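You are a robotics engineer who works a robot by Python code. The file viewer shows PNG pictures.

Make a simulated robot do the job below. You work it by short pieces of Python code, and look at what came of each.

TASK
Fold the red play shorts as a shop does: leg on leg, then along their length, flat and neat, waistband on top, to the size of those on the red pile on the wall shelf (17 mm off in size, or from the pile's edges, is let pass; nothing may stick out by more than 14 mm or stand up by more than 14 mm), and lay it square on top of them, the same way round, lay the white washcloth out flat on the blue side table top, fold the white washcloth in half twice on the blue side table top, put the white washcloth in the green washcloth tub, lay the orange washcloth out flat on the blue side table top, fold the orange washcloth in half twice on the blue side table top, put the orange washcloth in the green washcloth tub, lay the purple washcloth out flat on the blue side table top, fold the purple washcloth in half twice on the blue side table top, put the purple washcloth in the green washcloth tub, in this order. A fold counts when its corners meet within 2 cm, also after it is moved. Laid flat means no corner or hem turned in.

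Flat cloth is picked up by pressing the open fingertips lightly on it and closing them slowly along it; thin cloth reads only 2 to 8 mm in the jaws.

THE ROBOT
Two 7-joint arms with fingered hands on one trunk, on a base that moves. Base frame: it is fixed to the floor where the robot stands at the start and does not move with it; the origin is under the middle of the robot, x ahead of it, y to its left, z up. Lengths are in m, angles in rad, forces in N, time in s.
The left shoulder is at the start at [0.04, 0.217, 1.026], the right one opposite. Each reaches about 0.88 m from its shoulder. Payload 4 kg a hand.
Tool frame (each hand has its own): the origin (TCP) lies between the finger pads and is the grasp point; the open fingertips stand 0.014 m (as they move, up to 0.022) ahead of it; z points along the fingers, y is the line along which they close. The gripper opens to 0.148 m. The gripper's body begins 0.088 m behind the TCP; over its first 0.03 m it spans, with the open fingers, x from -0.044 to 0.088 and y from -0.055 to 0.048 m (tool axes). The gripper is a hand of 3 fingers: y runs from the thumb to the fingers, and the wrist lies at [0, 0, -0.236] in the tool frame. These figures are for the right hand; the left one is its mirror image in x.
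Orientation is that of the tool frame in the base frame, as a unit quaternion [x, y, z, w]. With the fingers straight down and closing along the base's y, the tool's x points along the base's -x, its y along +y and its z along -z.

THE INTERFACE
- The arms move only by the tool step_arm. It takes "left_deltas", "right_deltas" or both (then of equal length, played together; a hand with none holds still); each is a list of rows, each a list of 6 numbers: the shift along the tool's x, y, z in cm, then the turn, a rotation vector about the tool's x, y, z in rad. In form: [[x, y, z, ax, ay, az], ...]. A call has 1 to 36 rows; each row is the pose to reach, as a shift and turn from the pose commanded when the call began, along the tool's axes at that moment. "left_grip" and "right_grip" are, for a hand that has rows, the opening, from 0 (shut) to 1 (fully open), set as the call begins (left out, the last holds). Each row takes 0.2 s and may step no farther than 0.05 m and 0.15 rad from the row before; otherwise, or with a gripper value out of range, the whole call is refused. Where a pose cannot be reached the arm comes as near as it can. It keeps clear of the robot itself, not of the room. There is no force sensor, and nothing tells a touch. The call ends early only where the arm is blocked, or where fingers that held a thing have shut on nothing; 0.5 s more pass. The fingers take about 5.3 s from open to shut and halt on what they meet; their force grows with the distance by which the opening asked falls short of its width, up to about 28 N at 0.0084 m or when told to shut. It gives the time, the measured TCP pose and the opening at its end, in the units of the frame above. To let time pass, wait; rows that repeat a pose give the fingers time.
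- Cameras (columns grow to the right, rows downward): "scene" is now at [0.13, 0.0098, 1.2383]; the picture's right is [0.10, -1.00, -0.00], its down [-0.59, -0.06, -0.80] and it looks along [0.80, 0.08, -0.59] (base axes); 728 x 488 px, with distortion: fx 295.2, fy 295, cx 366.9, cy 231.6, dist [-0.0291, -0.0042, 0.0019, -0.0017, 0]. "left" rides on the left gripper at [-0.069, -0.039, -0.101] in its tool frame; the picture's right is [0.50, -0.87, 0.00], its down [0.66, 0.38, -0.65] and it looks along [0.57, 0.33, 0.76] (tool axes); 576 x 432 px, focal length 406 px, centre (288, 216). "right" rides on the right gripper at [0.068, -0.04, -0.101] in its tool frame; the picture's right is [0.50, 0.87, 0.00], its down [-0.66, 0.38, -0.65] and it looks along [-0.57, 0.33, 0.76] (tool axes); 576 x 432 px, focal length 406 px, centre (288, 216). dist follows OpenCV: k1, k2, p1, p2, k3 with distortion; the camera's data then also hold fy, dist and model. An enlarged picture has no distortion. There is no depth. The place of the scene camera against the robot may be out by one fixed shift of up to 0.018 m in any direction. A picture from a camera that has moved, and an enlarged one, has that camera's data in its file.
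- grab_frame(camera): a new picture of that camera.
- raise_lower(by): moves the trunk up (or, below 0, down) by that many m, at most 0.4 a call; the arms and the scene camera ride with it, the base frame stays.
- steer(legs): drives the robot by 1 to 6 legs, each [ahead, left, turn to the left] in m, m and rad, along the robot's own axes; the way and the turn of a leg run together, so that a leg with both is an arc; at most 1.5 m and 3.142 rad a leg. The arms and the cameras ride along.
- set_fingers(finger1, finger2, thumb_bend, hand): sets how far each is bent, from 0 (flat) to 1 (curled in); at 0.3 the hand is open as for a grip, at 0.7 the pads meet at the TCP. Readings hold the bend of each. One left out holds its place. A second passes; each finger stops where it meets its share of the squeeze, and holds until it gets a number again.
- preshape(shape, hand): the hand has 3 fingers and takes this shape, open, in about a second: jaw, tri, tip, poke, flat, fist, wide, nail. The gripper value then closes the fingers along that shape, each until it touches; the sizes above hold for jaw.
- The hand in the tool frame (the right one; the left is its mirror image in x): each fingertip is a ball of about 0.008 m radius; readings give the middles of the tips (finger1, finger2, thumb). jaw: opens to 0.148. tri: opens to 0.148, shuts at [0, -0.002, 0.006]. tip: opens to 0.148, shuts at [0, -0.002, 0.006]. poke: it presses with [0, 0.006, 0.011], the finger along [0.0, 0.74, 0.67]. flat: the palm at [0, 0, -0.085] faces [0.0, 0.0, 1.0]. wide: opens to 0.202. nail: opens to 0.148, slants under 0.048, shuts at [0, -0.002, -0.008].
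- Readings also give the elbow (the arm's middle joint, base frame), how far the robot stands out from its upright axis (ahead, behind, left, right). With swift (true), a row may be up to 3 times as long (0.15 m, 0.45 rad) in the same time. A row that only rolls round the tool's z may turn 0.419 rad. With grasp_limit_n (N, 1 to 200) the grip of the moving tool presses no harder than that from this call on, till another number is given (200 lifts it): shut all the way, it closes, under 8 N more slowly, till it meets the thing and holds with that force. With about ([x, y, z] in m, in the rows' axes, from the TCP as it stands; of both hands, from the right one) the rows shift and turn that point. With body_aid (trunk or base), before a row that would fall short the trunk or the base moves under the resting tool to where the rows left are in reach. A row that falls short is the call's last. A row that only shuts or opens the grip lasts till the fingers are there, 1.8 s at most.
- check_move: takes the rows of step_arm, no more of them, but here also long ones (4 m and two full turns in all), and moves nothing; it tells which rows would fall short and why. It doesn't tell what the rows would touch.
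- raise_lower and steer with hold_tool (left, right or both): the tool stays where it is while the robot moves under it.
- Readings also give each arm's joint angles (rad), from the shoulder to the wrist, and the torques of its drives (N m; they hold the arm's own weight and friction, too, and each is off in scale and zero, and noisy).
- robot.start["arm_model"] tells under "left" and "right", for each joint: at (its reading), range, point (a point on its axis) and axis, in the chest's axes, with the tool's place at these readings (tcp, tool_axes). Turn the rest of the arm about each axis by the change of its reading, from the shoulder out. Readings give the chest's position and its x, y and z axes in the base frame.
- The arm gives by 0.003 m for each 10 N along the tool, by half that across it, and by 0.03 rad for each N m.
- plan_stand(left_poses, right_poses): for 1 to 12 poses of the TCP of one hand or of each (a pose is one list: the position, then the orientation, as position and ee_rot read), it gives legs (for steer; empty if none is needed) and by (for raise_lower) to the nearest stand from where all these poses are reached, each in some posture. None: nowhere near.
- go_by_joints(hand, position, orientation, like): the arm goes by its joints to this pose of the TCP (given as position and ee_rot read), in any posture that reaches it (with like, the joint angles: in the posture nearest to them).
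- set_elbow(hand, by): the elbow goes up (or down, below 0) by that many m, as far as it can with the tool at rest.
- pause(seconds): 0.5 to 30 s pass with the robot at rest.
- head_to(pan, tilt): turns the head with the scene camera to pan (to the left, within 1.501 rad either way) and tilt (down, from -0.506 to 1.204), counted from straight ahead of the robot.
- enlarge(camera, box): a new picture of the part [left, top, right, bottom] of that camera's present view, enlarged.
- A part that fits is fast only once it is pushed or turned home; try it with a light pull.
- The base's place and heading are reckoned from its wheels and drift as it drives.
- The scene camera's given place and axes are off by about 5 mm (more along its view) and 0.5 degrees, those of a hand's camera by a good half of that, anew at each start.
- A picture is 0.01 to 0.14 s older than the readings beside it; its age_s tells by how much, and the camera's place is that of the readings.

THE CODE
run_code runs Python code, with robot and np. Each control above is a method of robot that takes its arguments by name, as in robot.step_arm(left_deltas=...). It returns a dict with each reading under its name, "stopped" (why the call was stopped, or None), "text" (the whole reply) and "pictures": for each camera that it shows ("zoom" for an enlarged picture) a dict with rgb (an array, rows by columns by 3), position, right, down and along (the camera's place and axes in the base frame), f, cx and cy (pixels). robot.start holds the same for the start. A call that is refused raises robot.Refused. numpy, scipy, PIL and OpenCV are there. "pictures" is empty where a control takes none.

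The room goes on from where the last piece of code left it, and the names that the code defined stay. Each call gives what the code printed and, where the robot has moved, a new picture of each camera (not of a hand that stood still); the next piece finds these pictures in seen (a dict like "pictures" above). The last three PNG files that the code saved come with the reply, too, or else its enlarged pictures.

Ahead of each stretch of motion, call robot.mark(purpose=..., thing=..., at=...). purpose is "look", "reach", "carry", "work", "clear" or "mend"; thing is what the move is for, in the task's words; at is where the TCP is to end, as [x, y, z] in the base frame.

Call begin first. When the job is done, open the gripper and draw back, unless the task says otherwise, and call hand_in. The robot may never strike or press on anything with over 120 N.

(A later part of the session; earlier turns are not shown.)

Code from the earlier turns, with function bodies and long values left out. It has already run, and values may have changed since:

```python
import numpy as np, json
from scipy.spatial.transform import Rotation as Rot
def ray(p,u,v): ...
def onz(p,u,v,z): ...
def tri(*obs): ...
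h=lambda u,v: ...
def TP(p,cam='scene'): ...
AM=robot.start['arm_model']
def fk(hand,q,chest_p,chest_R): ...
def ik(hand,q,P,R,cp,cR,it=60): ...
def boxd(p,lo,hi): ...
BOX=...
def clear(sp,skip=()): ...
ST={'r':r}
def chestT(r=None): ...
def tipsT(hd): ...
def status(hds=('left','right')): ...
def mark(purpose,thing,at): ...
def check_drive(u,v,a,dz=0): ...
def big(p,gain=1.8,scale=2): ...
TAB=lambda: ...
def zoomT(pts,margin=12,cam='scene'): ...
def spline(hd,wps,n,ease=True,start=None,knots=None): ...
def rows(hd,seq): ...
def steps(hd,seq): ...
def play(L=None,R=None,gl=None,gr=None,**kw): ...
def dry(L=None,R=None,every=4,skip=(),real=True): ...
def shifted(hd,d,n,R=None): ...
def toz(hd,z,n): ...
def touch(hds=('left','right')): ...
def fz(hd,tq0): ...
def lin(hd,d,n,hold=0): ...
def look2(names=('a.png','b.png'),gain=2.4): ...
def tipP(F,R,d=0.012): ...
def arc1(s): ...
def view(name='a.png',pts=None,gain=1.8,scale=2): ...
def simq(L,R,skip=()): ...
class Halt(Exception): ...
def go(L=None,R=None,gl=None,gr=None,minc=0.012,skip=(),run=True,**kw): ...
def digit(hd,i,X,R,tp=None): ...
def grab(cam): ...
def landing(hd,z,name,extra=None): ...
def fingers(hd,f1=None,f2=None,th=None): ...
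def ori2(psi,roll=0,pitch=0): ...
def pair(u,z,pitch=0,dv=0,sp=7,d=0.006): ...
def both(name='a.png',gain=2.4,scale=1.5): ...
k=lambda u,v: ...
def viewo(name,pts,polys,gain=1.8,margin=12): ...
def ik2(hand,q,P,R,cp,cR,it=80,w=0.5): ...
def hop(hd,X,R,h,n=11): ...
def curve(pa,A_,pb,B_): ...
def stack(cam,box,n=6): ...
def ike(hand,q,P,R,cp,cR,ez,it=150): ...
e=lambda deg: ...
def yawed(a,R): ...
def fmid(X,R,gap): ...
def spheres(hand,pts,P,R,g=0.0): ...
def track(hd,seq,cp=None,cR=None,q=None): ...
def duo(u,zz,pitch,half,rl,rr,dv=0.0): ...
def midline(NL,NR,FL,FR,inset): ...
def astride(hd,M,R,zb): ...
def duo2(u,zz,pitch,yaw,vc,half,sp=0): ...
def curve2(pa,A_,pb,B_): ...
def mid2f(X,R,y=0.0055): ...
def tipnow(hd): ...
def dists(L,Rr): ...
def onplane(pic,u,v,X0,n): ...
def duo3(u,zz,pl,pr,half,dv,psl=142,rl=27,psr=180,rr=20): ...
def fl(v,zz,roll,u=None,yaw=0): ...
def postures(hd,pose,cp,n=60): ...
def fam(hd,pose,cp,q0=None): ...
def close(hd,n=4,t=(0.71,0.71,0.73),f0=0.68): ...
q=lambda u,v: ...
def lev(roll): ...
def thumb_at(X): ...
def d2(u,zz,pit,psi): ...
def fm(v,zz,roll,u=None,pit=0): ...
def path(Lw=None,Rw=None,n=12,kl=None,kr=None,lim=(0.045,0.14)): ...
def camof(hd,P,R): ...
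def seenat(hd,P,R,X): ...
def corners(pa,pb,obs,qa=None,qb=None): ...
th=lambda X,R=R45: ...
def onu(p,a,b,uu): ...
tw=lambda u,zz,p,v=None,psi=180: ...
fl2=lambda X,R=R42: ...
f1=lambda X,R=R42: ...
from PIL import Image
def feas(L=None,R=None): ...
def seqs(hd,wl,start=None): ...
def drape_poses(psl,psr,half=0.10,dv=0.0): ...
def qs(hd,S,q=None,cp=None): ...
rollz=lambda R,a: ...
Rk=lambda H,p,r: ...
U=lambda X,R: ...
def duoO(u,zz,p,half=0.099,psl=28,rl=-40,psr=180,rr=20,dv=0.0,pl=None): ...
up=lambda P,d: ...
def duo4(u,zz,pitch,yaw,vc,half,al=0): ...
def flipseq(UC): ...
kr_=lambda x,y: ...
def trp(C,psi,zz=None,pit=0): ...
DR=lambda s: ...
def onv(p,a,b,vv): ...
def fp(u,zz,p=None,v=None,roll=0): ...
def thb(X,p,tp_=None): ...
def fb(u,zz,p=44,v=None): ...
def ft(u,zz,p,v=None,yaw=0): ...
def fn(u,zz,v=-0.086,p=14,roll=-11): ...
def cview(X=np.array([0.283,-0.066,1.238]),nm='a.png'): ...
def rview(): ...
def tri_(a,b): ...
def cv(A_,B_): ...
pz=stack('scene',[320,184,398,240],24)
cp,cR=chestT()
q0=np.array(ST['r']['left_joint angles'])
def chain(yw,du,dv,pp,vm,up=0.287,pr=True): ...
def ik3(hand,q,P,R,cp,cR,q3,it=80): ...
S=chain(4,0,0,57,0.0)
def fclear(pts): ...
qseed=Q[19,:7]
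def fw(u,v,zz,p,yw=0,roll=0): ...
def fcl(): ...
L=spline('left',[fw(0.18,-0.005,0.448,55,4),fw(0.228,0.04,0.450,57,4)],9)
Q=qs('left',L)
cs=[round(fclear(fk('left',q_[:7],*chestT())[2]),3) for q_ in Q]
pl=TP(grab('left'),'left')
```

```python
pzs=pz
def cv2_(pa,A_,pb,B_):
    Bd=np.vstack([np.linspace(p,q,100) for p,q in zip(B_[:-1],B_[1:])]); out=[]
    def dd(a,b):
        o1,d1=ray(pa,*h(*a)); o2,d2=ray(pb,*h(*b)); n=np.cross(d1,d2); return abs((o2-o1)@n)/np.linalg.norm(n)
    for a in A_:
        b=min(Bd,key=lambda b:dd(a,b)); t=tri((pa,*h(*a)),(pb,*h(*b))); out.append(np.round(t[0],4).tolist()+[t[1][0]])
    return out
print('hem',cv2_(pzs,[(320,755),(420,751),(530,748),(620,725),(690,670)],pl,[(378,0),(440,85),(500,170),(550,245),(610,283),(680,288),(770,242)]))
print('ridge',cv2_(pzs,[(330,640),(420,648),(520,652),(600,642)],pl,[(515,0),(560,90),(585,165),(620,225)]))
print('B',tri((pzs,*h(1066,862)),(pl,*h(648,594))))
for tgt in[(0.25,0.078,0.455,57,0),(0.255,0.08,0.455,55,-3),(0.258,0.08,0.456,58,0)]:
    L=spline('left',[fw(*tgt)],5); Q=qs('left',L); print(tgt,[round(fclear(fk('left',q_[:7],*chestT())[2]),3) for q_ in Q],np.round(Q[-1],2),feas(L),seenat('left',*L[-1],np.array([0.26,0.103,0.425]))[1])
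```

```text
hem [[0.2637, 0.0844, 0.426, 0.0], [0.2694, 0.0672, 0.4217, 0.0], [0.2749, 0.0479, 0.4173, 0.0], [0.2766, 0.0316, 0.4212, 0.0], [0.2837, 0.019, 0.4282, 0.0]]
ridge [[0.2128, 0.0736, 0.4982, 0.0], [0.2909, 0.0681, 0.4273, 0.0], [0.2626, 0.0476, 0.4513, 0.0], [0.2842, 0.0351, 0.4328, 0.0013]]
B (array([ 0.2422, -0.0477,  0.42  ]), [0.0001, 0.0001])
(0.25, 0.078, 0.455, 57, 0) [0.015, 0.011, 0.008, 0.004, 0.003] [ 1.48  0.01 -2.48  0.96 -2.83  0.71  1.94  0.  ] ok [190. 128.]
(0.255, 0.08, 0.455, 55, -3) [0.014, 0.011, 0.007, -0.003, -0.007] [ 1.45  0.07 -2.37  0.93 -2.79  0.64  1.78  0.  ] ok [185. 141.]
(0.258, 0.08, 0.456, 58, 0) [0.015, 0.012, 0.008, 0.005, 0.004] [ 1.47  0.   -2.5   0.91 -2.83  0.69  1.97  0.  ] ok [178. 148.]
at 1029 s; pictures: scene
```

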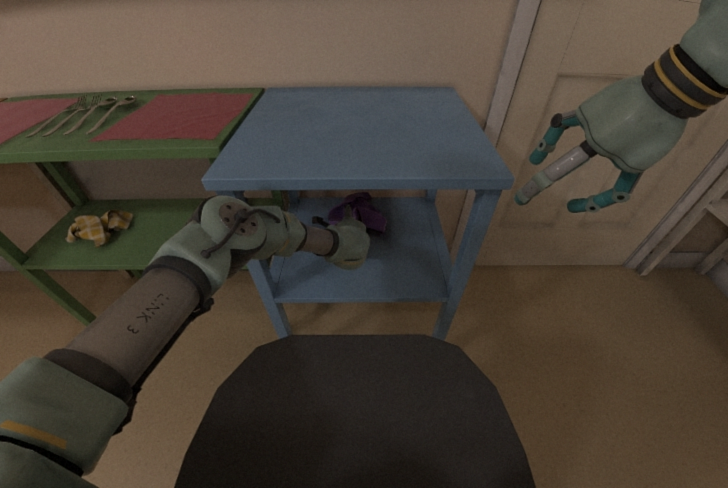

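```python
best=None
for tgt in[(0.272,0.066,0.456,58,3),(0.275,0.07,0.456,56,2),(0.272,0.07,0.456,54,4),(0.278,0.072,0.456,58,3)]:
    L=spline('left',[fw(0.25,0.048,0.455,57.5,4),fw(*tgt)],7); Q=qs('left',L); cs=[round(fclear(fk('left',q_[:7],*chestT())[2]),3) for q_ in Q]; f=feas(L); print(tgt,cs,np.round(Q[-1],2),f,seenat('left',*L[-1],np.array([0.26,0.103,0.425]))[1])
    if f=='ok' and best is None and min(cs)>0.008: best=L
if best:
    go(best,None,skip=('low',),minc=0.005); status(('left',)); print(fcl())
    pl2=TP(grab('left'),'left'); pz2=stack('left',[0,0,400,300],5); Image.fromarray(big(pz2,2.8,2)).save('a.png')
```

```text
(0.272, 0.066, 0.456, 58, 3) [0.016, 0.016, 0.016, 0.016, 0.017, 0.018, 0.019] [ 1.38 -0.04 -2.34  0.72 -2.73  0.7   1.72  0.  ] ok [126. 139.]
(0.275, 0.07, 0.456, 56, 2) [0.017, 0.016, 0.016, 0.015, 0.014, 0.014, 0.012] [ 1.39 -0.03 -2.33  0.7  -2.63  0.64  1.64  0.  ] ok [129. 154.]
(0.272, 0.07, 0.456, 54, 4) [0.017, 0.016, 0.016, 0.014, 0.012, 0.011, 0.011] [ 1.39 -0.05 -2.33  0.68 -2.53  0.67  1.55  0.  ] ok [139. 143.]
(0.278, 0.072, 0.456, 58, 3) [0.017, 0.016, 0.016, 0.017, 0.018, 0.018, 0.016] [ 1.37 -0.04 -2.34  0.68 -2.7   0.66  1.69  0.  ] ok [126. 165.]
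plan: rows 7 room (0.019, 'top', 6, 'left', 0) arms (0.314, 12, 17, 0) ik 0.0002
left tcp [0.2709 0.0658 0.462 ] err mm [ 0.8 -0.1 -2.3] rot 0.001 gap 0.04 bend [0.68, 0.68, 0.48] 
   q [1.379, -0.023, -2.297, 0.756, -2.78, 0.733, 1.702] elb [-0.127  0.186  0.742] (0.022, 'top', 6)
t 1031.0 chest z 0.8302 robot [-0.5207 -0.0005 -0.002 ] stopped None
0.017
at 1031 s; pictures: scene, left, a.png
```

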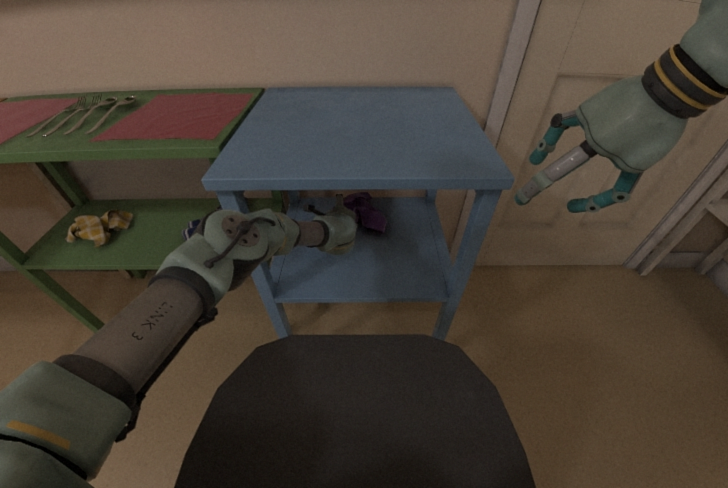

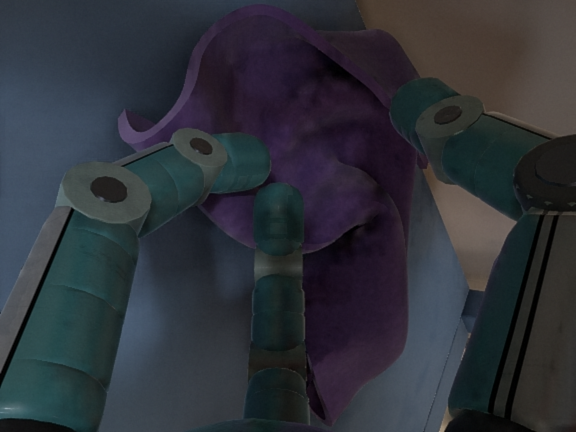

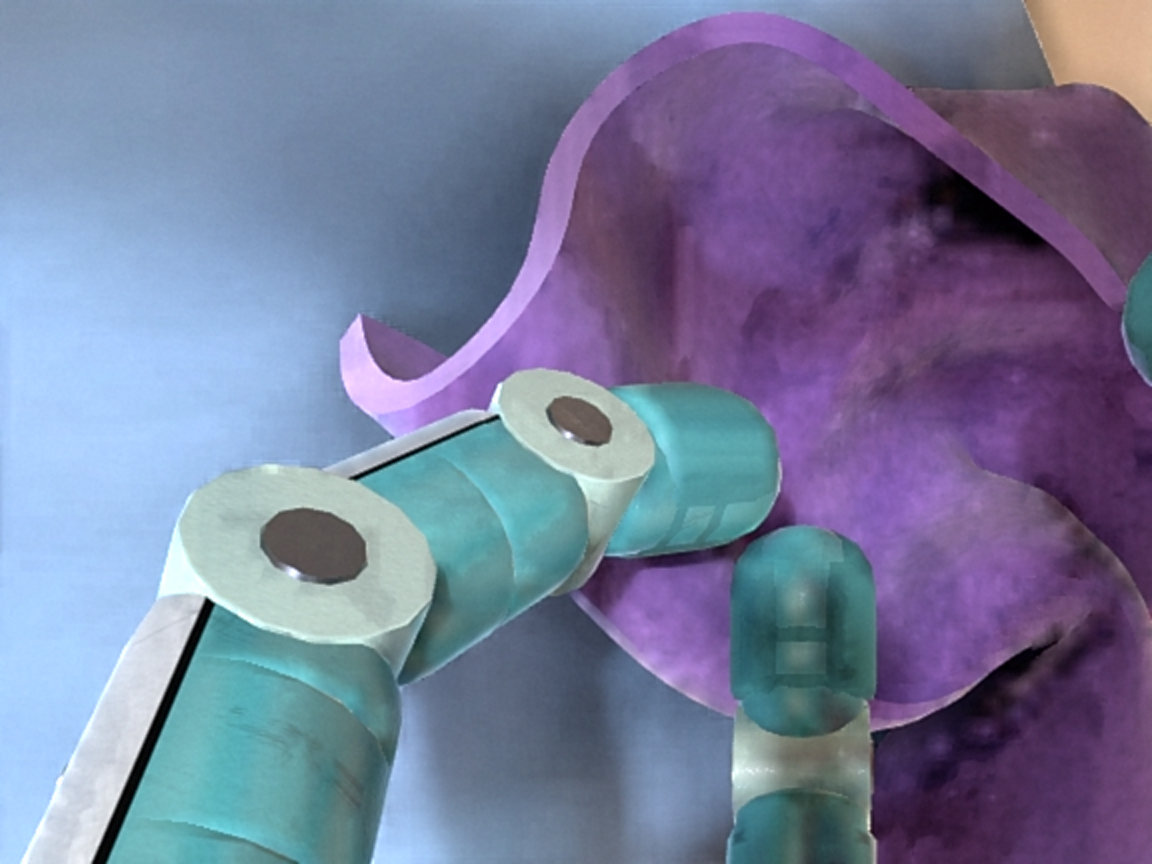

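```python
pts_=[(360,322),(350,350),(360,388),(395,397),(450,372),(510,310),(548,230),(565,160),(620,85),(700,35),(790,35)]
print(cv2_(pz2,pts_[2:],pzs,[(207,775),(213,740),(216,690),(214,630),(198,590),(196,540),(212,480),(260,425),(330,390),(440,345)]))
for x in pts_[:7]: print(x,np.round(onv(pz2,*h(*x),0.1035),4))
print(pz2['position'],tipsT('left'))
```

```text
[[0.2585, 0.1028, 0.4314, 0.0], [0.2573, 0.1015, 0.4389, 0.0], [0.2611, 0.101, 0.4445, 0.0], [0.2701, 0.1018, 0.4463, 0.0], [0.2823, 0.1044, 0.4429, 0.0], [0.2949, 0.1074, 0.4363, 0.0], [0.3093, 0.1096, 0.4352, 0.0], [0.3238, 0.1083, 0.4373, 0.0], [0.3361, 0.1015, 0.4401, 0.0]]
(360, 322) [0.2755 0.1035 0.4071]
(350, 350) [0.2675 0.1035 0.4164]
(360, 388) [0.2569 0.1035 0.4348]
(395, 397) [0.2533 0.1035 0.4474]
(450, 372) [0.2558 0.1035 0.4544]
(510, 310) [0.266  0.1035 0.4529]
(548, 230) [0.2853 0.1035 0.4388]
[0.2027 0.1289 0.5535] [[0.2719 0.0754 0.4541]
 [0.274  0.0559 0.4546]
 [0.3019 0.0675 0.4999]]
at 1031 s; pictures: none, as the robot has not moved
```

```python
L=spline('left',[fw(0.273,0.078,0.458,58,4),fw(0.275,0.080,0.448,58,4),fw(0.287,0.081,0.441,57,3),fw(0.292,0.081,0.4335,56,2)],11)
Q=qs('left',L); cs=[round(fclear(fk('left',q_[:7],*chestT())[2]),3) for q_ in Q]; print(cs,np.round(Q[-1],2),feas(L))
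if min(cs)>0.006:
    go(L,None,skip=('low',),minc=0.005); touch(('left',)); print(fcl(),tipsT('left'))
    pl2=TP(grab('left'),'left'); Image.fromarray(big(pl2,2.8,2)).save('a.png')
```

```text
[0.016, 0.013, 0.01, 0.01, 0.011, 0.012, 0.014, 0.017, 0.021, 0.031, 0.033] [ 1.2  -0.16 -2.17  0.19 -2.3   0.41  1.19  0.  ] ok
plan: rows 11 room (0.021, 'top', 6, 'left', 2) arms (0.336, 4, 17, 10) ik 0.0011
  left zc 0.4418 err [ 1.9 -0.9 -1.1] rot [ 0.003  0.    -0.003] tips z [0.4336 0.4341 0.4775] gap 0.0394 tq [19.13, -1.73, 1.8, -3.21, -0.01]
0.025 [[0.294  0.0902 0.4336]
 [0.2957 0.0709 0.4341]
 [0.3246 0.0812 0.4775]]
at 1033 s; pictures: scene, left, a.png
```

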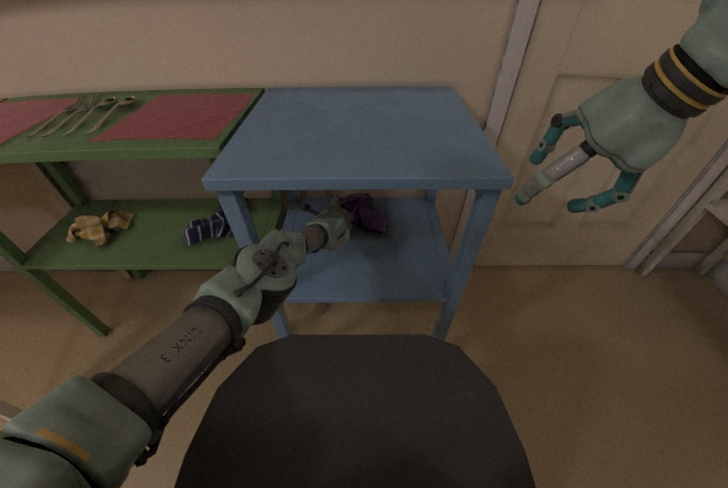

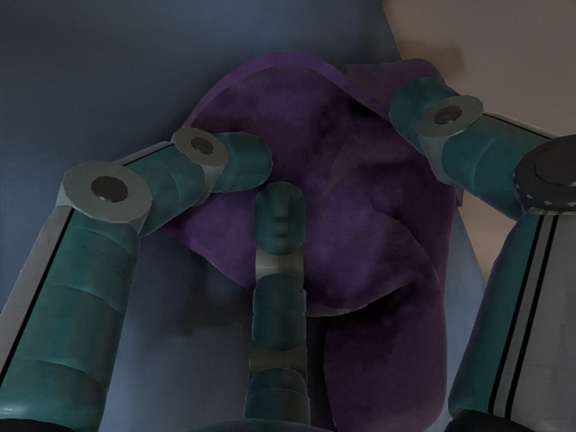

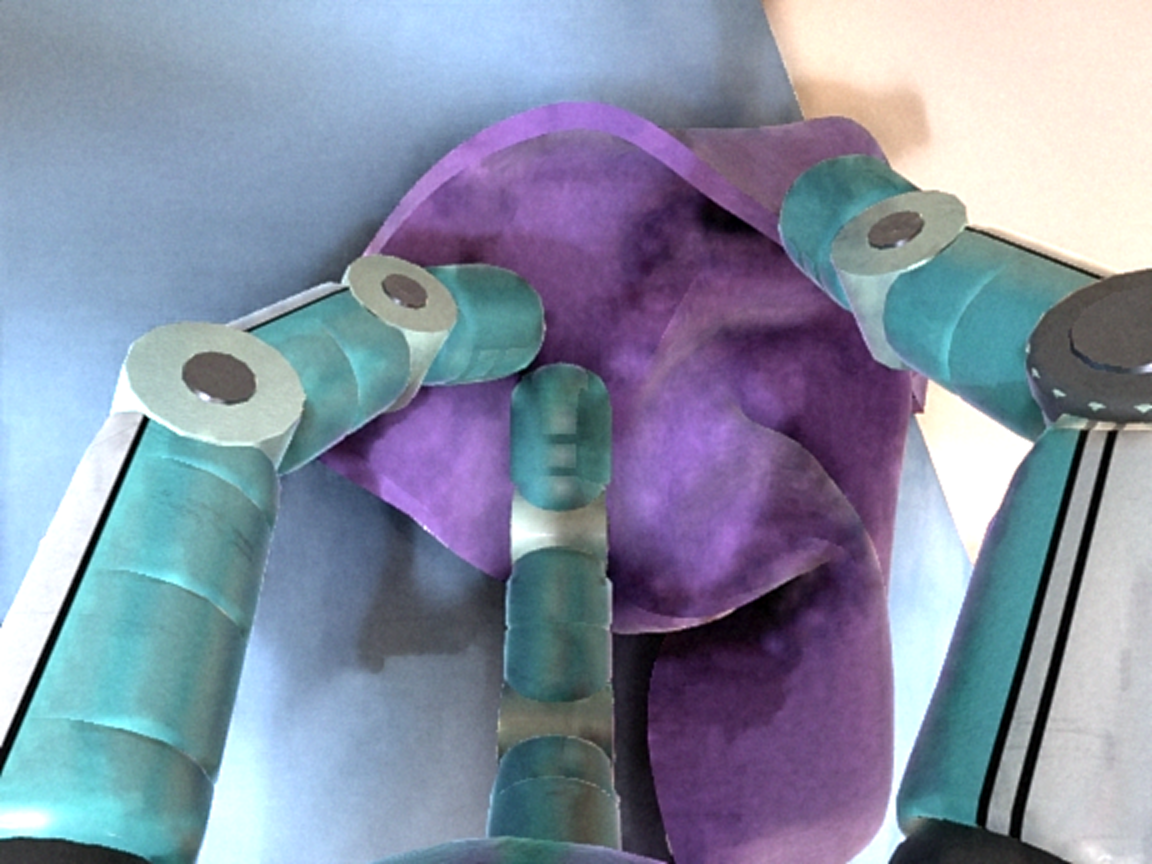

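```python
print([np.round(onz(pl2,*h(*x),0.424),4) for x in[(325,463),(430,532),(372,252)]])
mark('work','purple washcloth',[0.02,0.02,0.435])
L=spline('left',[fw(0.288,0.076,0.4322,56,3),fw(0.262,0.048,0.4322,56,3),fw(0.215,0.012,0.432,55,3),fw(0.16,-0.005,0.4308,50,1)],15)
Q=qs('left',L); cs=[round(fclear(fk('left',q_[:7],*chestT())[2]),3) for q_ in Q]; print(cs,np.round(Q[-1],2),feas(L))
if min(cs)>0.008:
    go(L,None,skip=('low',),minc=0.005); touch(('left',)); print(fcl(),tipsT('left'),ST['r']['left_joint angles'])
    pl2=TP(grab('left'),'left'); Image.fromarray(big(pl2,2.8,2)).save('a.png')
```

```text
[array([0.2623, 0.0934, 0.424 ]), array([0.2667, 0.071 , 0.424 ]), array([0.2907, 0.1103, 0.424 ])]
[0.036, 0.058, 0.009, 0.03, 0.034, 0.038, 0.041, 0.037, 0.034, 0.031, 0.029, 0.027, 0.026, 0.026, 0.026] [ 1.46 -0.04 -2.32  1.21 -2.83  1.06  1.75  0.  ] ok
plan: rows 15 room (0.009, 'legL', 12, 'left', 2) arms (0.274, 12, 17, 14) ik 0.3269
  left zc 0.4393 err [ 1.1 -0.5 -0.5] rot [ 0.002 -0.003  0.003] tips z [0.4329 0.4334 0.4722] gap 0.0383 tq [17.38, -1.75, 3.91, -0.79, 0.04]
0.025 [[ 0.1617  0.0042  0.4329]
 [ 0.1628 -0.0144  0.4334]
 [ 0.1962 -0.0046  0.4722]] [1.475, -0.047, -2.332, 1.223, -2.84, 1.073, 1.772]
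at 1037 s; pictures: scene, left, a.png
```

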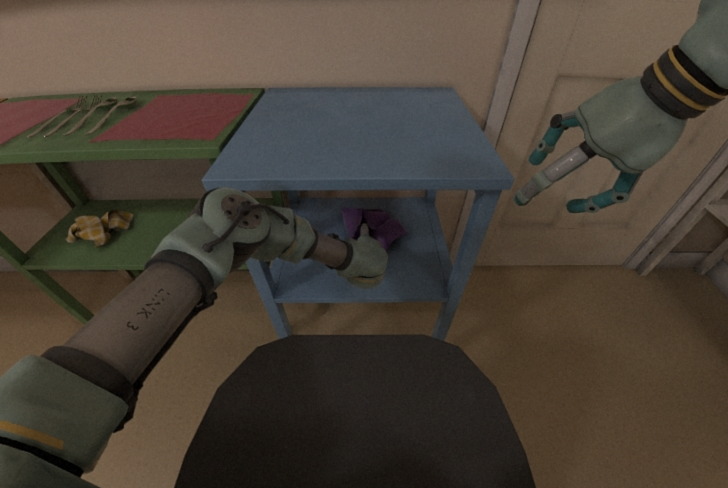

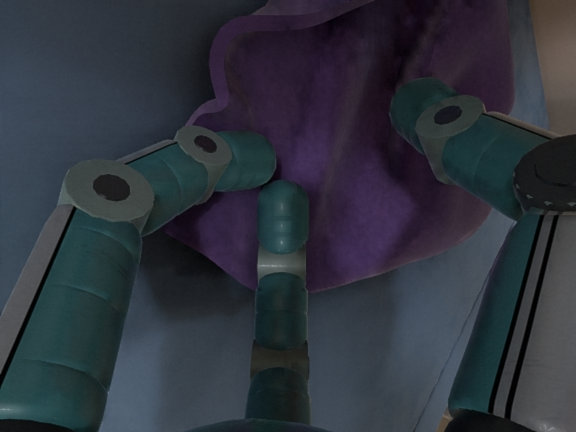

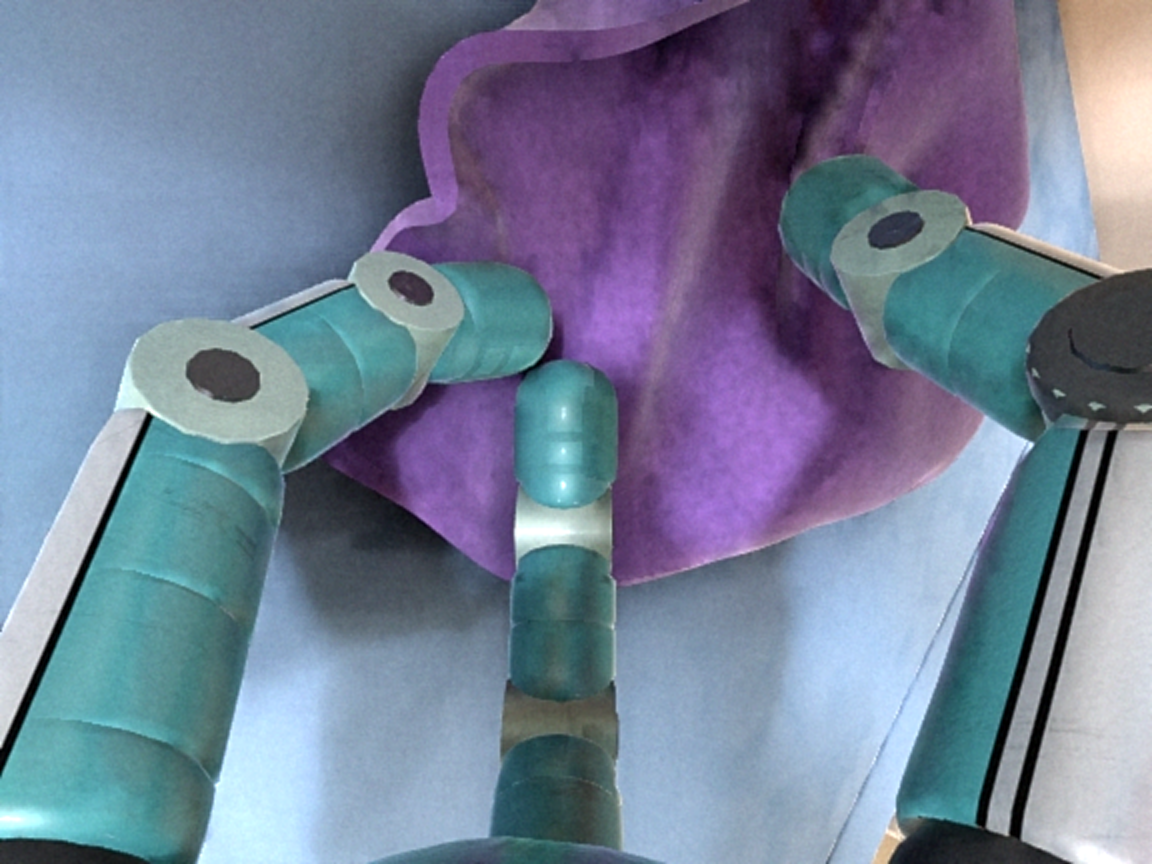

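```python
for yw in(0,-6,-12):
    L=spline('left',[fw(0.09,0.0,0.4298,41,yw/2),fw(0.017,0.015,0.429,30,yw)],13)
    Q=qs('left',L); cs=[round(fclear(fk('left',q_[:7],*chestT())[2]),3) for q_ in Q]; f=feas(L); print(yw,min(cs),np.round(Q[-1],2),f)
    if f=='ok' and Q[:,-1].max()<0.003: break
go(L,None,skip=('low',),minc=0.005); touch(('left',)); print(fcl(),tipsT('left'),ST['r']['left_joint angles'])
pl2=TP(grab('left'),'left'); Image.fromarray(big(pl2,2.8,2)).save('a.png')
```

```text
0 0.025 [ 1.61  0.08 -2.3   1.71 -2.59  1.16  1.72  0.  ] ok
plan: rows 13 room (0.027, 'top', 6, 'left', 0) arms (0.251, 12, 17, 9) ik 0.0001
  left zc 0.4372 err [ 0.7 -1.3  0. ] rot [ 0.001  0.001 -0.002] tips z [0.4316 0.4317 0.4561] gap 0.0376 tq [15.96, -0.79, 4.52, -0.46, 0.32]
0.037 [[0.0198 0.023  0.4316]
 [0.02   0.0044 0.4317]
 [0.0652 0.0138 0.4561]] [1.616, 0.077, -2.299, 1.719, -2.601, 1.169, 1.724]
at 1040 s; pictures: scene, left, a.png
```

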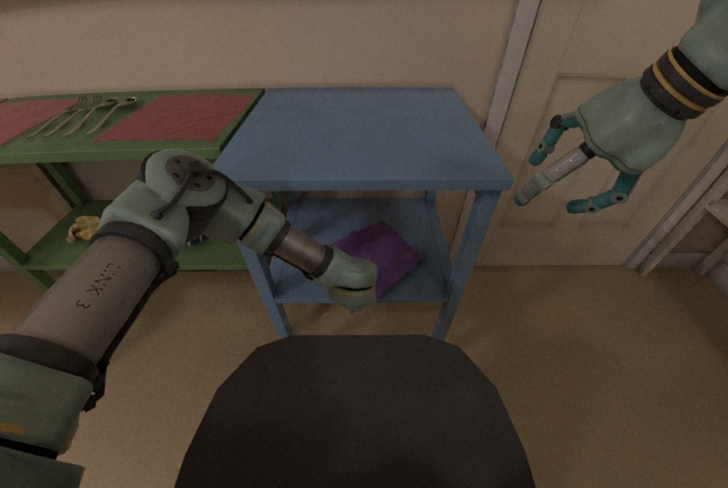

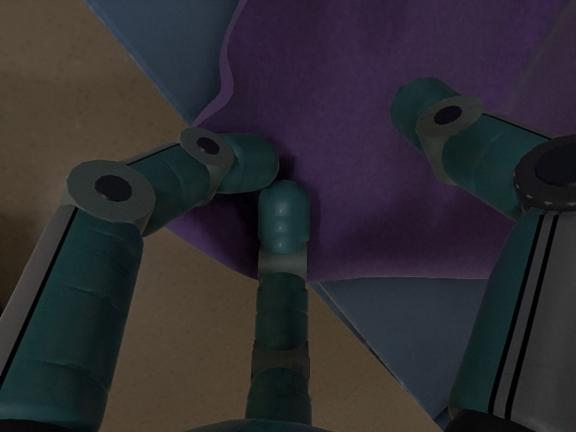

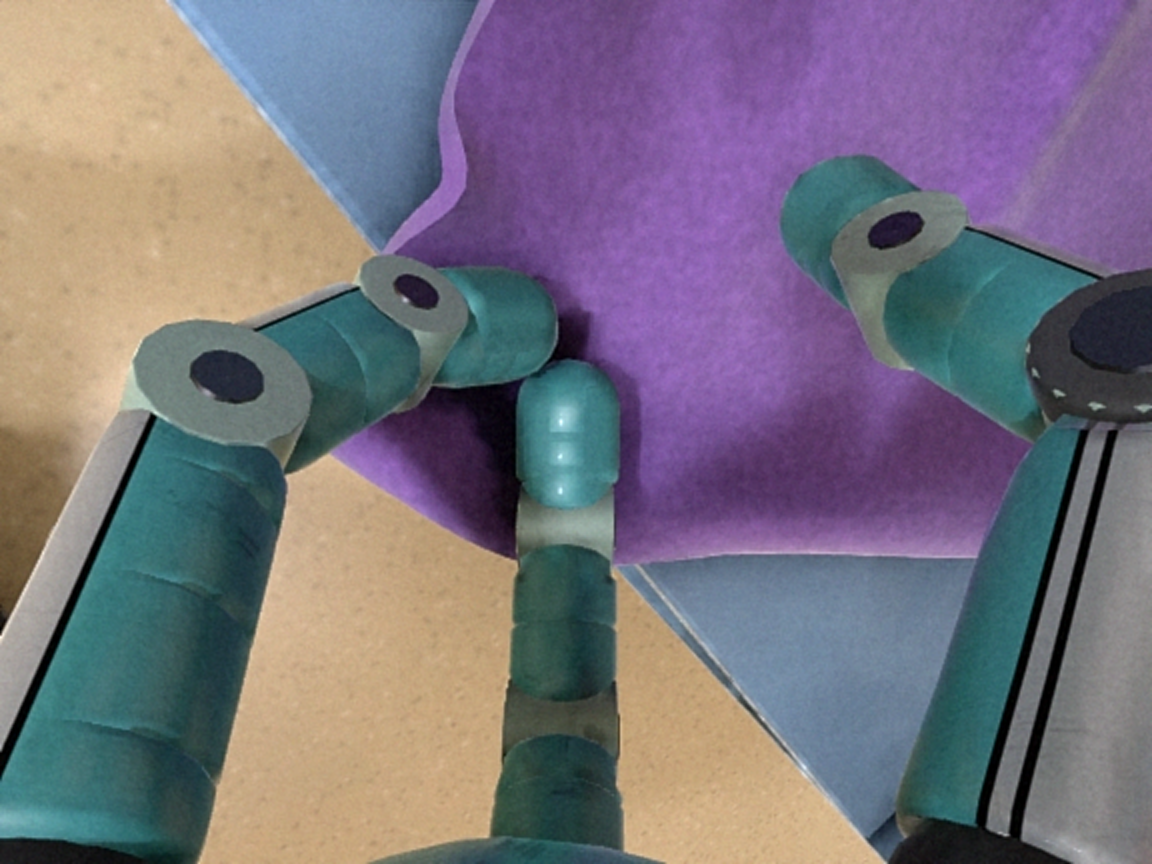

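```python
print([np.round(onz(pl2,*h(*x),0.42),4) for x in[(335,460),(420,510),(515,555),(385,250),(620,563),(200,30)]])
mark('reach','purple washcloth',[0.0,0.025,0.435])
L=spline('left',[fw(0.013,0.016,0.445,30,-2)],3); go(L,None,skip=('low',))
fingers('left',0.695,0.695,0.32)
L=spline('left',[fw(-0.026,0.022,0.445,31,-8,4),fw(-0.038,0.024,0.42,32,-10,5),fw(-0.028,0.024,0.400,32,-10,5)],9)
go(L,None,skip=('low',)); touch(('left',)); print(tipsT('left'))
pl3=TP(grab('left'),'left'); Image.fromarray(big(pl3,2.8,2)).save('a.png')
```

```text
[array([-0.0151,  0.0199,  0.42  ]), array([-0.011 ,  0.0013,  0.42  ]), array([-0.004 , -0.0212,  0.42  ]), array([0.014 , 0.0421, 0.42  ]), array([ 0.0111, -0.0419,  0.42  ]), array([0.0132, 0.0797, 0.42  ])]
plan: rows 3 room (0.039, 'top', 6, 'left', 0) arms (0.247, 12, 17, 2) ik 0.0001
plan: rows 9 room (0.042, 'top', 6, 'left', 0) arms (0.247, 12, 17, 0) ik 0.0001
  left zc 0.4082 err [ 0.1 -0.2 -0.7] rot [0.    0.002 0.005] tips z [0.401  0.3993 0.4443] gap 0.0715 tq [16.81, 0.18, 4.67, -0.57, -0.26]
[[-0.0263  0.0318  0.401 ]
 [-0.0281  0.0144  0.3993]
 [ 0.0453  0.011   0.4443]]
at 1045 s; pictures: scene, left, a.png
```

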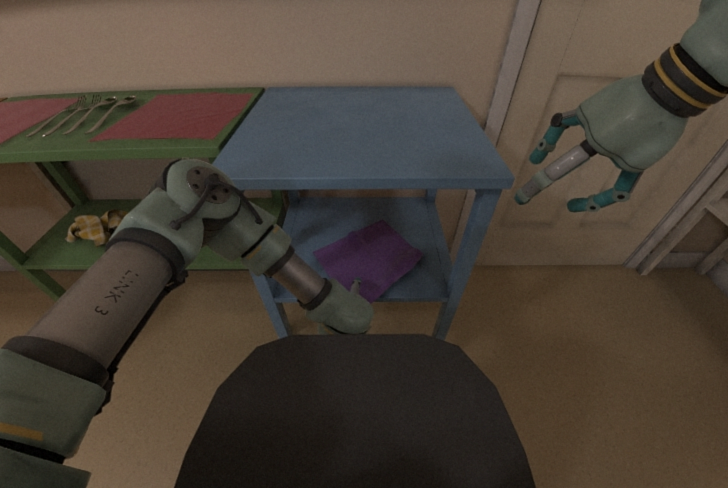

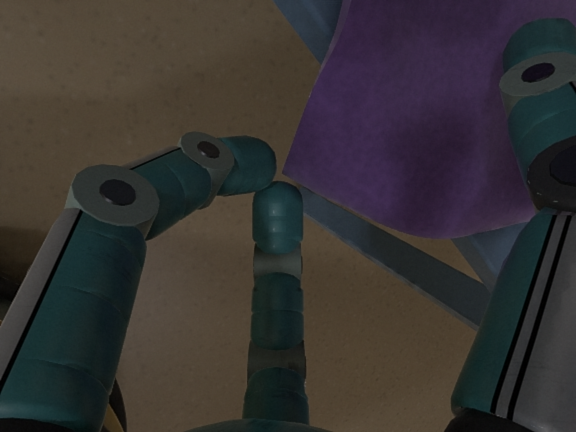

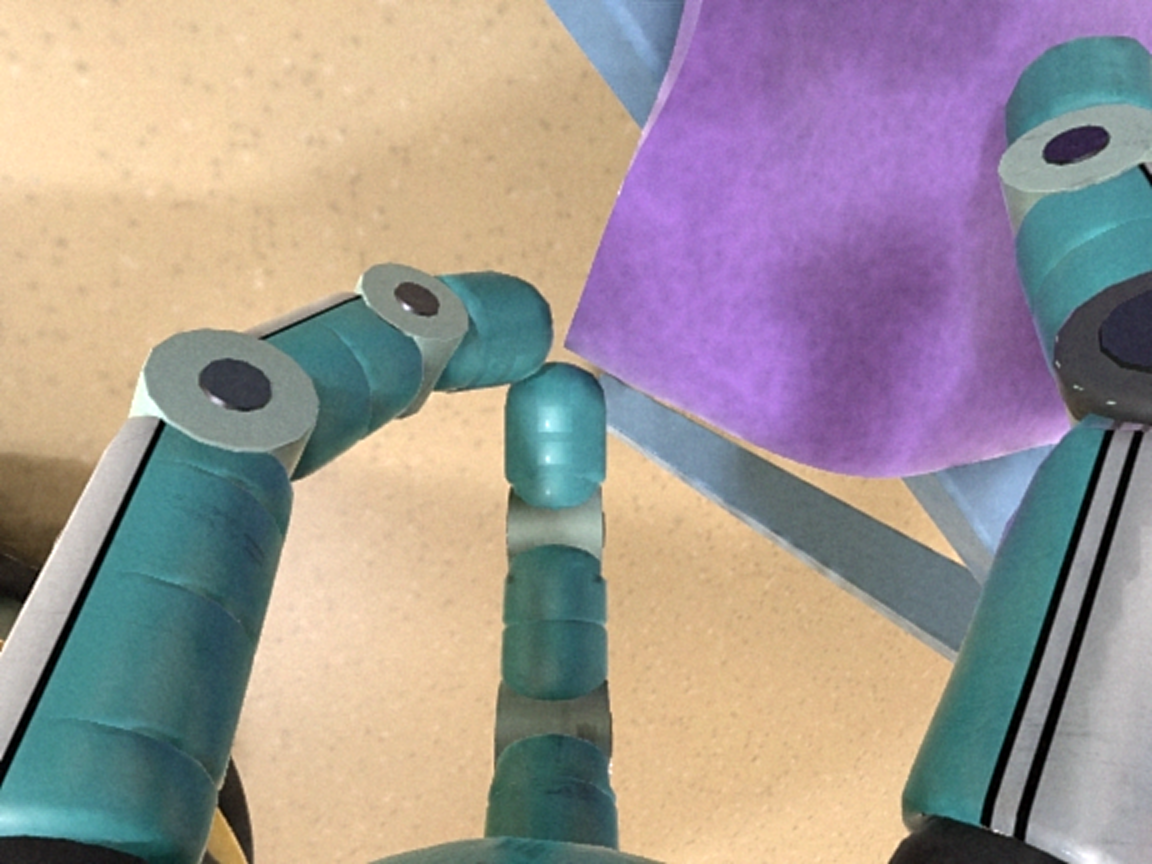

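```python
print([np.round(onz(pl3,*h(566,346),z),4) for z in(0.405,0.411,0.417)])
print(cv2_(pl3,[(566,346),(660,393),(760,447)],pl2,[(240,400),(335,460),(420,510),(515,555),(620,565)]))
print('left hem',[np.round(onz(pl3,*h(*x),0.422),4) for x in[(620,190),(643,133),(685,30)]])
```

```text
[array([-0.0194,  0.0244,  0.405 ]), array([-0.0203,  0.0274,  0.411 ]), array([-0.0212,  0.0304,  0.417 ])]
[[-0.0195, 0.0248, 0.4058, 0.0], [-0.0147, 0.0098, 0.4129, 0.0], [-0.0083, -0.0128, 0.4146, 0.0]]
left hem [array([-0.0019,  0.0425,  0.422 ]), array([0.0055, 0.0456, 0.422 ]), array([0.0185, 0.0509, 0.422 ])]
at 1045 s; pictures: none, as the robot has not moved
```

```python
fingers('left',None,None,0.2)
L=spline('left',[fw(-0.024,0.021,0.394,33,-13,5),fw(-0.004,0.0145,0.394,33,-16,4),fw(0.0015,0.013,0.404,33,-17,3),fw(0.0015,0.013,0.428,33,-17,2)],11)
go(L,None,skip=('low',)); touch(('left',)); print(tipsT('left'))
pl3=TP(grab('left'),'left'); Image.fromarray(big(pl3,2.8,2)).save('a.png')
```

```text
plan: rows 11 room (0.042, 'top', 5, 'left', 5) arms (0.279, 12, 17, 10) ik 0.0021
  left zc 0.4363 err [ 0.3 -0.5 -1.5] rot [-0.004 -0.     0.002] tips z [0.4291 0.427  0.49  ] gap 0.0865 tq [17.66, -0.02, 5.38, -0.3, -0.42]
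[[ 0.0067  0.0195  0.4291]
 [ 0.0002  0.0032  0.427 ]
 [ 0.0816 -0.0113  0.49  ]]
at 1049 s; pictures: scene, left, a.png
```

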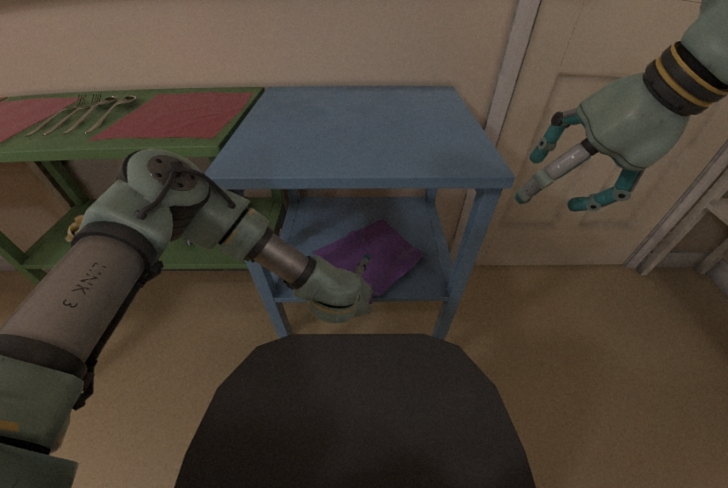

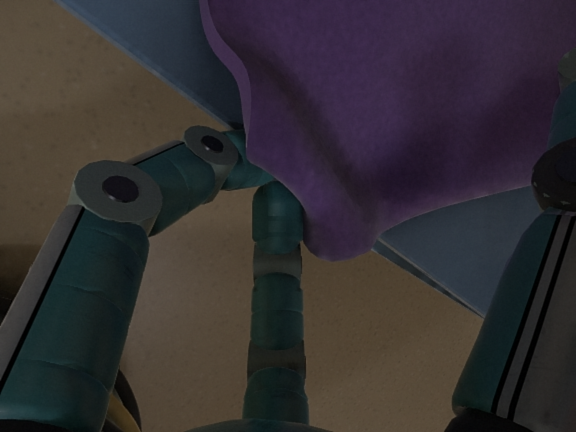

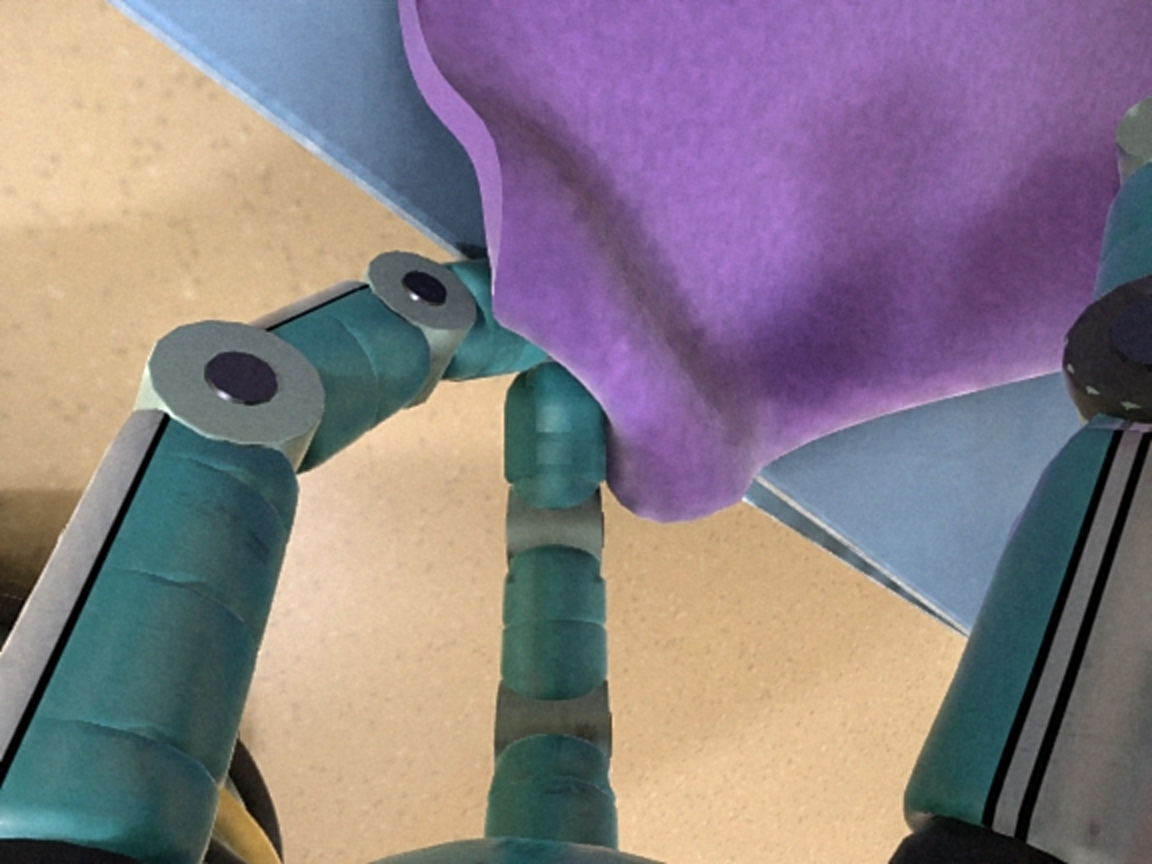

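```python
mark('mend','purple washcloth',[-0.04,0.04,0.41])
L=spline('left',[fw(-0.012,0.018,0.428,33,-17,2),fw(-0.026,0.022,0.422,33,-17,2),fw(-0.040,0.028,0.405,34,-20,2)],8)
go(L,None,skip=('low',))
pl3=TP(grab('left'),'left'); Image.fromarray(big(pl3,2.8,2)).save('a.png')
def fy(u,v,zz,p,yw,rz=0): return mid2f([u,v,zz],rollz(yawed(yw,ori2(180,0,p)),rz),0.006)
for yw,p,rz in[(-35,50,0),(-45,58,0),(-45,58,20),(-45,58,-20),(-55,62,-20),(-50,66,-15)]:
    S=spline('left',[fy(-0.04,0.05,0.40,p,yw,rz),fy(-0.002,0.016,0.398,p,yw,rz),fy(-0.002,0.016,0.428,p,yw,rz)],14)
    Pp,Rp=S[-1]
    print(yw,p,rz,feas(S),np.round(qs('left',S)[-1],2),simq(S,None,('low',))[0],'knuckles',[np.round(Pp+Rp@np.array([sx*0.040,0.023,-0.036]),3).tolist() for sx in(-1,1)])
```

```text
plan: rows 8 room (0.043, 'top', 5, 'left', 0) arms (0.28, 12, 17, 0) ik 0.0589
Traceback (most recent call last):
  File "code461", line 3, in <module>
    go(L,None,skip=('low',))
    ~~^^^^^^^^^^^^^^^^^^^^^^
  File "code35", line 24, in go
    if 'fall short' in t: raise Halt('\n'.join(l for l in t.split('\n') if 'short' in l))
                          ^^^^^^^^^^^^^^^^^^^^^^^^^^^^^^^^^^^^^^^^^^^^^^^^^^^^^^^^^^^^^^^
Halt: left hand would fall short: row 5, 6, 7, 8 (row 5: joint 3, 5 at its end (1 is at the shoulder); short by 0.006 m and 0.017 rad; another posture of the arm reaches the last pose; with body_aid the robot looks for a place from which the rows are in reach)
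at 1049 s; pictures: scene
```

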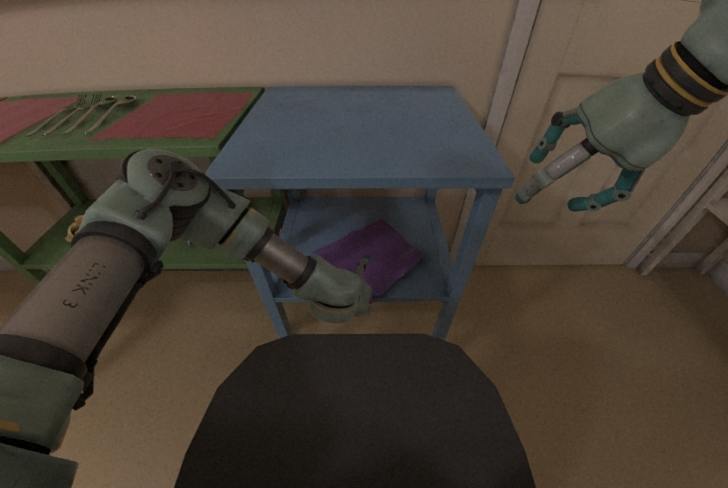

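```python
L=spline('left',[fw(-0.012,0.018,0.428,31,-12,3),fw(-0.026,0.022,0.422,30,-8,4),fw(-0.040,0.026,0.405,30,-5,4)],8)
go(L,None,skip=('low',)); status(('left',))
pl3=TP(grab('left'),'left'); Image.fromarray(big(pl3,2.8,2)).save('a.png')
def fy(u,v,zz,p,yw,rz=0): return mid2f([u,v,zz],rollz(yawed(yw,ori2(180,0,p)),rz),0.006)
for yw,p,rz in[(0,40,0),(10,45,0),(20,50,0),(30,55,0),(20,58,0)]:
    S=spline('left',[fy(-0.04,0.02,0.40,p,yw,rz),fy(-0.002,0.016,0.398,p,yw,rz),fy(-0.002,0.016,0.428,p,yw,rz)],14)
    print(yw,p,rz,feas(S),np.round(qs('left',S)[-1],2))
```

```text
plan: rows 8 room (0.043, 'top', 5, 'left', 0) arms (0.265, 12, 17, 4) ik 0.0002
left tcp [-0.0371  0.0251  0.4121] err mm [ 0.7 -0.3 -1.1] rot 0.005 gap 0.0889 bend [0.69, 0.69, 0.24] 
   q [1.576, 0.058, -2.354, 1.88, -2.772, 1.323, 1.798] elb [-0.116  0.216  0.812] (0.047, 'top', 5)
t 1051.1 chest z 0.8302 robot [-0.5207 -0.0005 -0.002 ] stopped None
0 40 0 ['left hand would fall short: row 6, 7, 8, 9, 10 (row 6: joint 3, 5 at its end (1 is at the shoulder); short by 0.003 m and 0.07 rad; another posture of'] [ 1.69 -0.1  -2.54  1.85 -2.83  1.24  2.17  0.01]
10 45 0 ['left hand would fall short: row 7, 8, 9 (row 7: joint 3, 5 at its end (1 is at the shoulder); short by 0.002 m and 0.052 rad; another posture of the a'] [ 1.65 -0.17 -2.54  1.8  -2.83  1.45  2.22  0.  ]
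20 50 0 ok [ 1.59 -0.24 -2.5   1.71 -2.8   1.65  2.2   0.  ]
30 55 0 ok [ 1.52 -0.31 -2.49  1.56 -2.77  1.83  2.16  0.  ]
20 58 0 ['left hand would fall short: row 6, 7, 8, 9, 10, 11, 12, 13, 14 (row 6: joint 3, 5 at its end (1 is at the shoulder); short by 0.002 m and 0.07 rad; an'] [ 1.56 -0.33 -2.54  1.68 -2.83  1.78  2.25  0.03]
at 1052 s; pictures: scene, left, a.png
```

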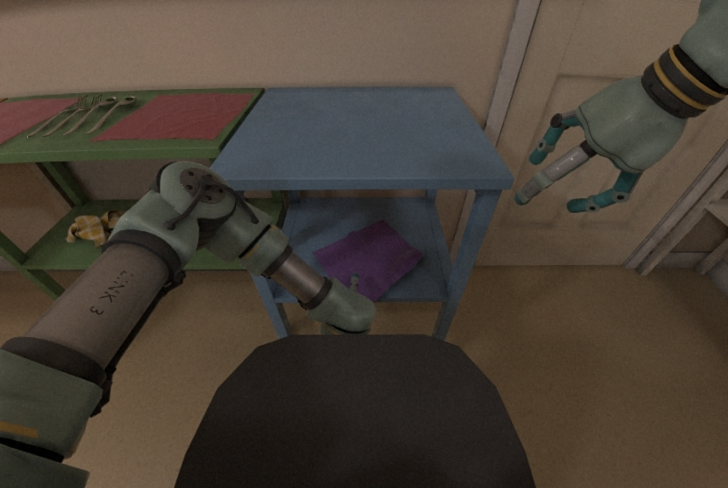

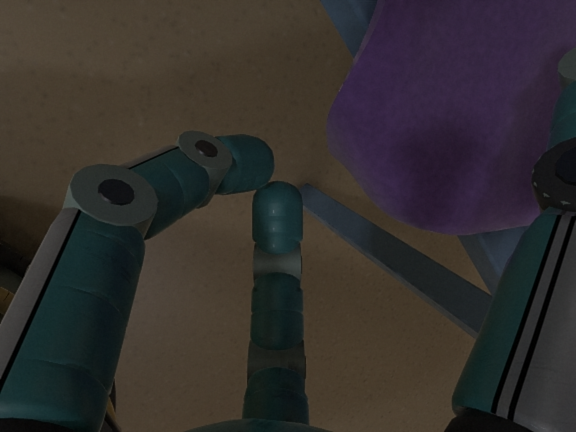

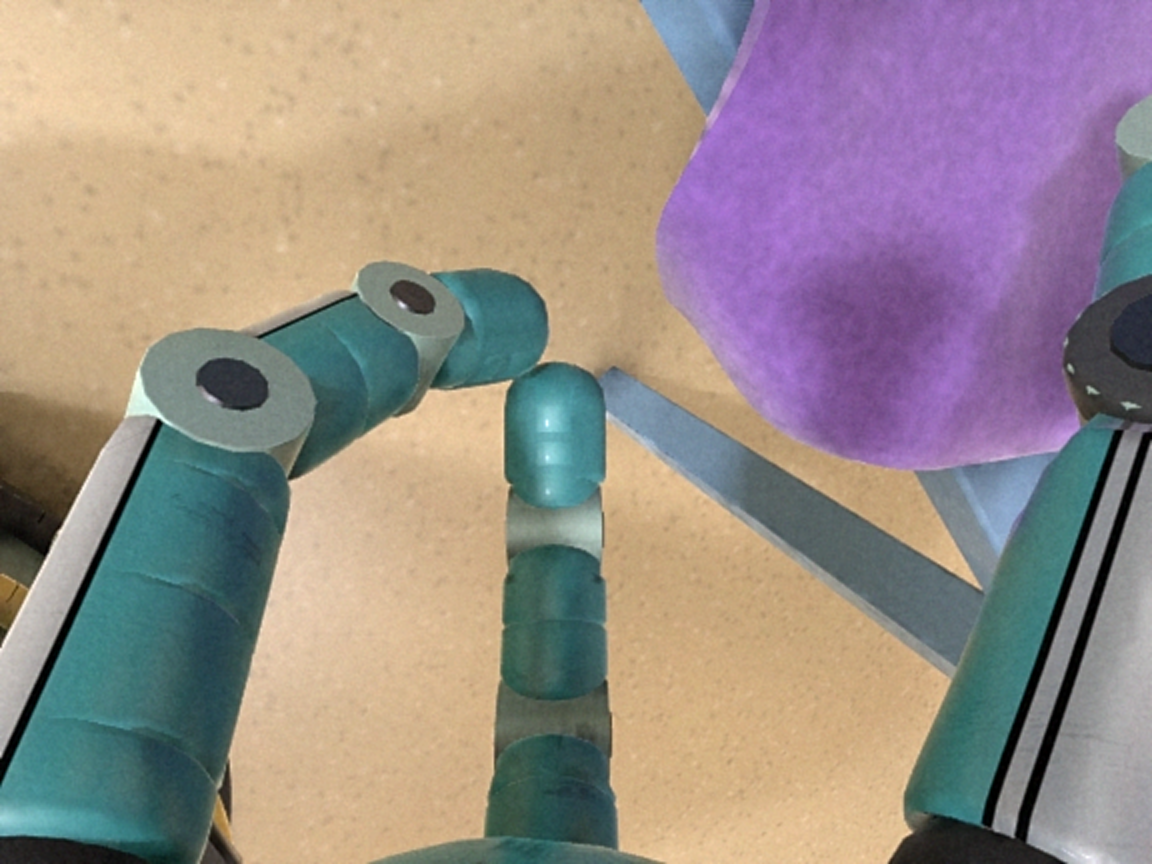

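```python
pzs=stack('scene',[300,208,440,318],16); Image.fromarray(big(pzs,2.8,2)).save('a.png')
```

```text
at 1052 s; pictures: a.png
```

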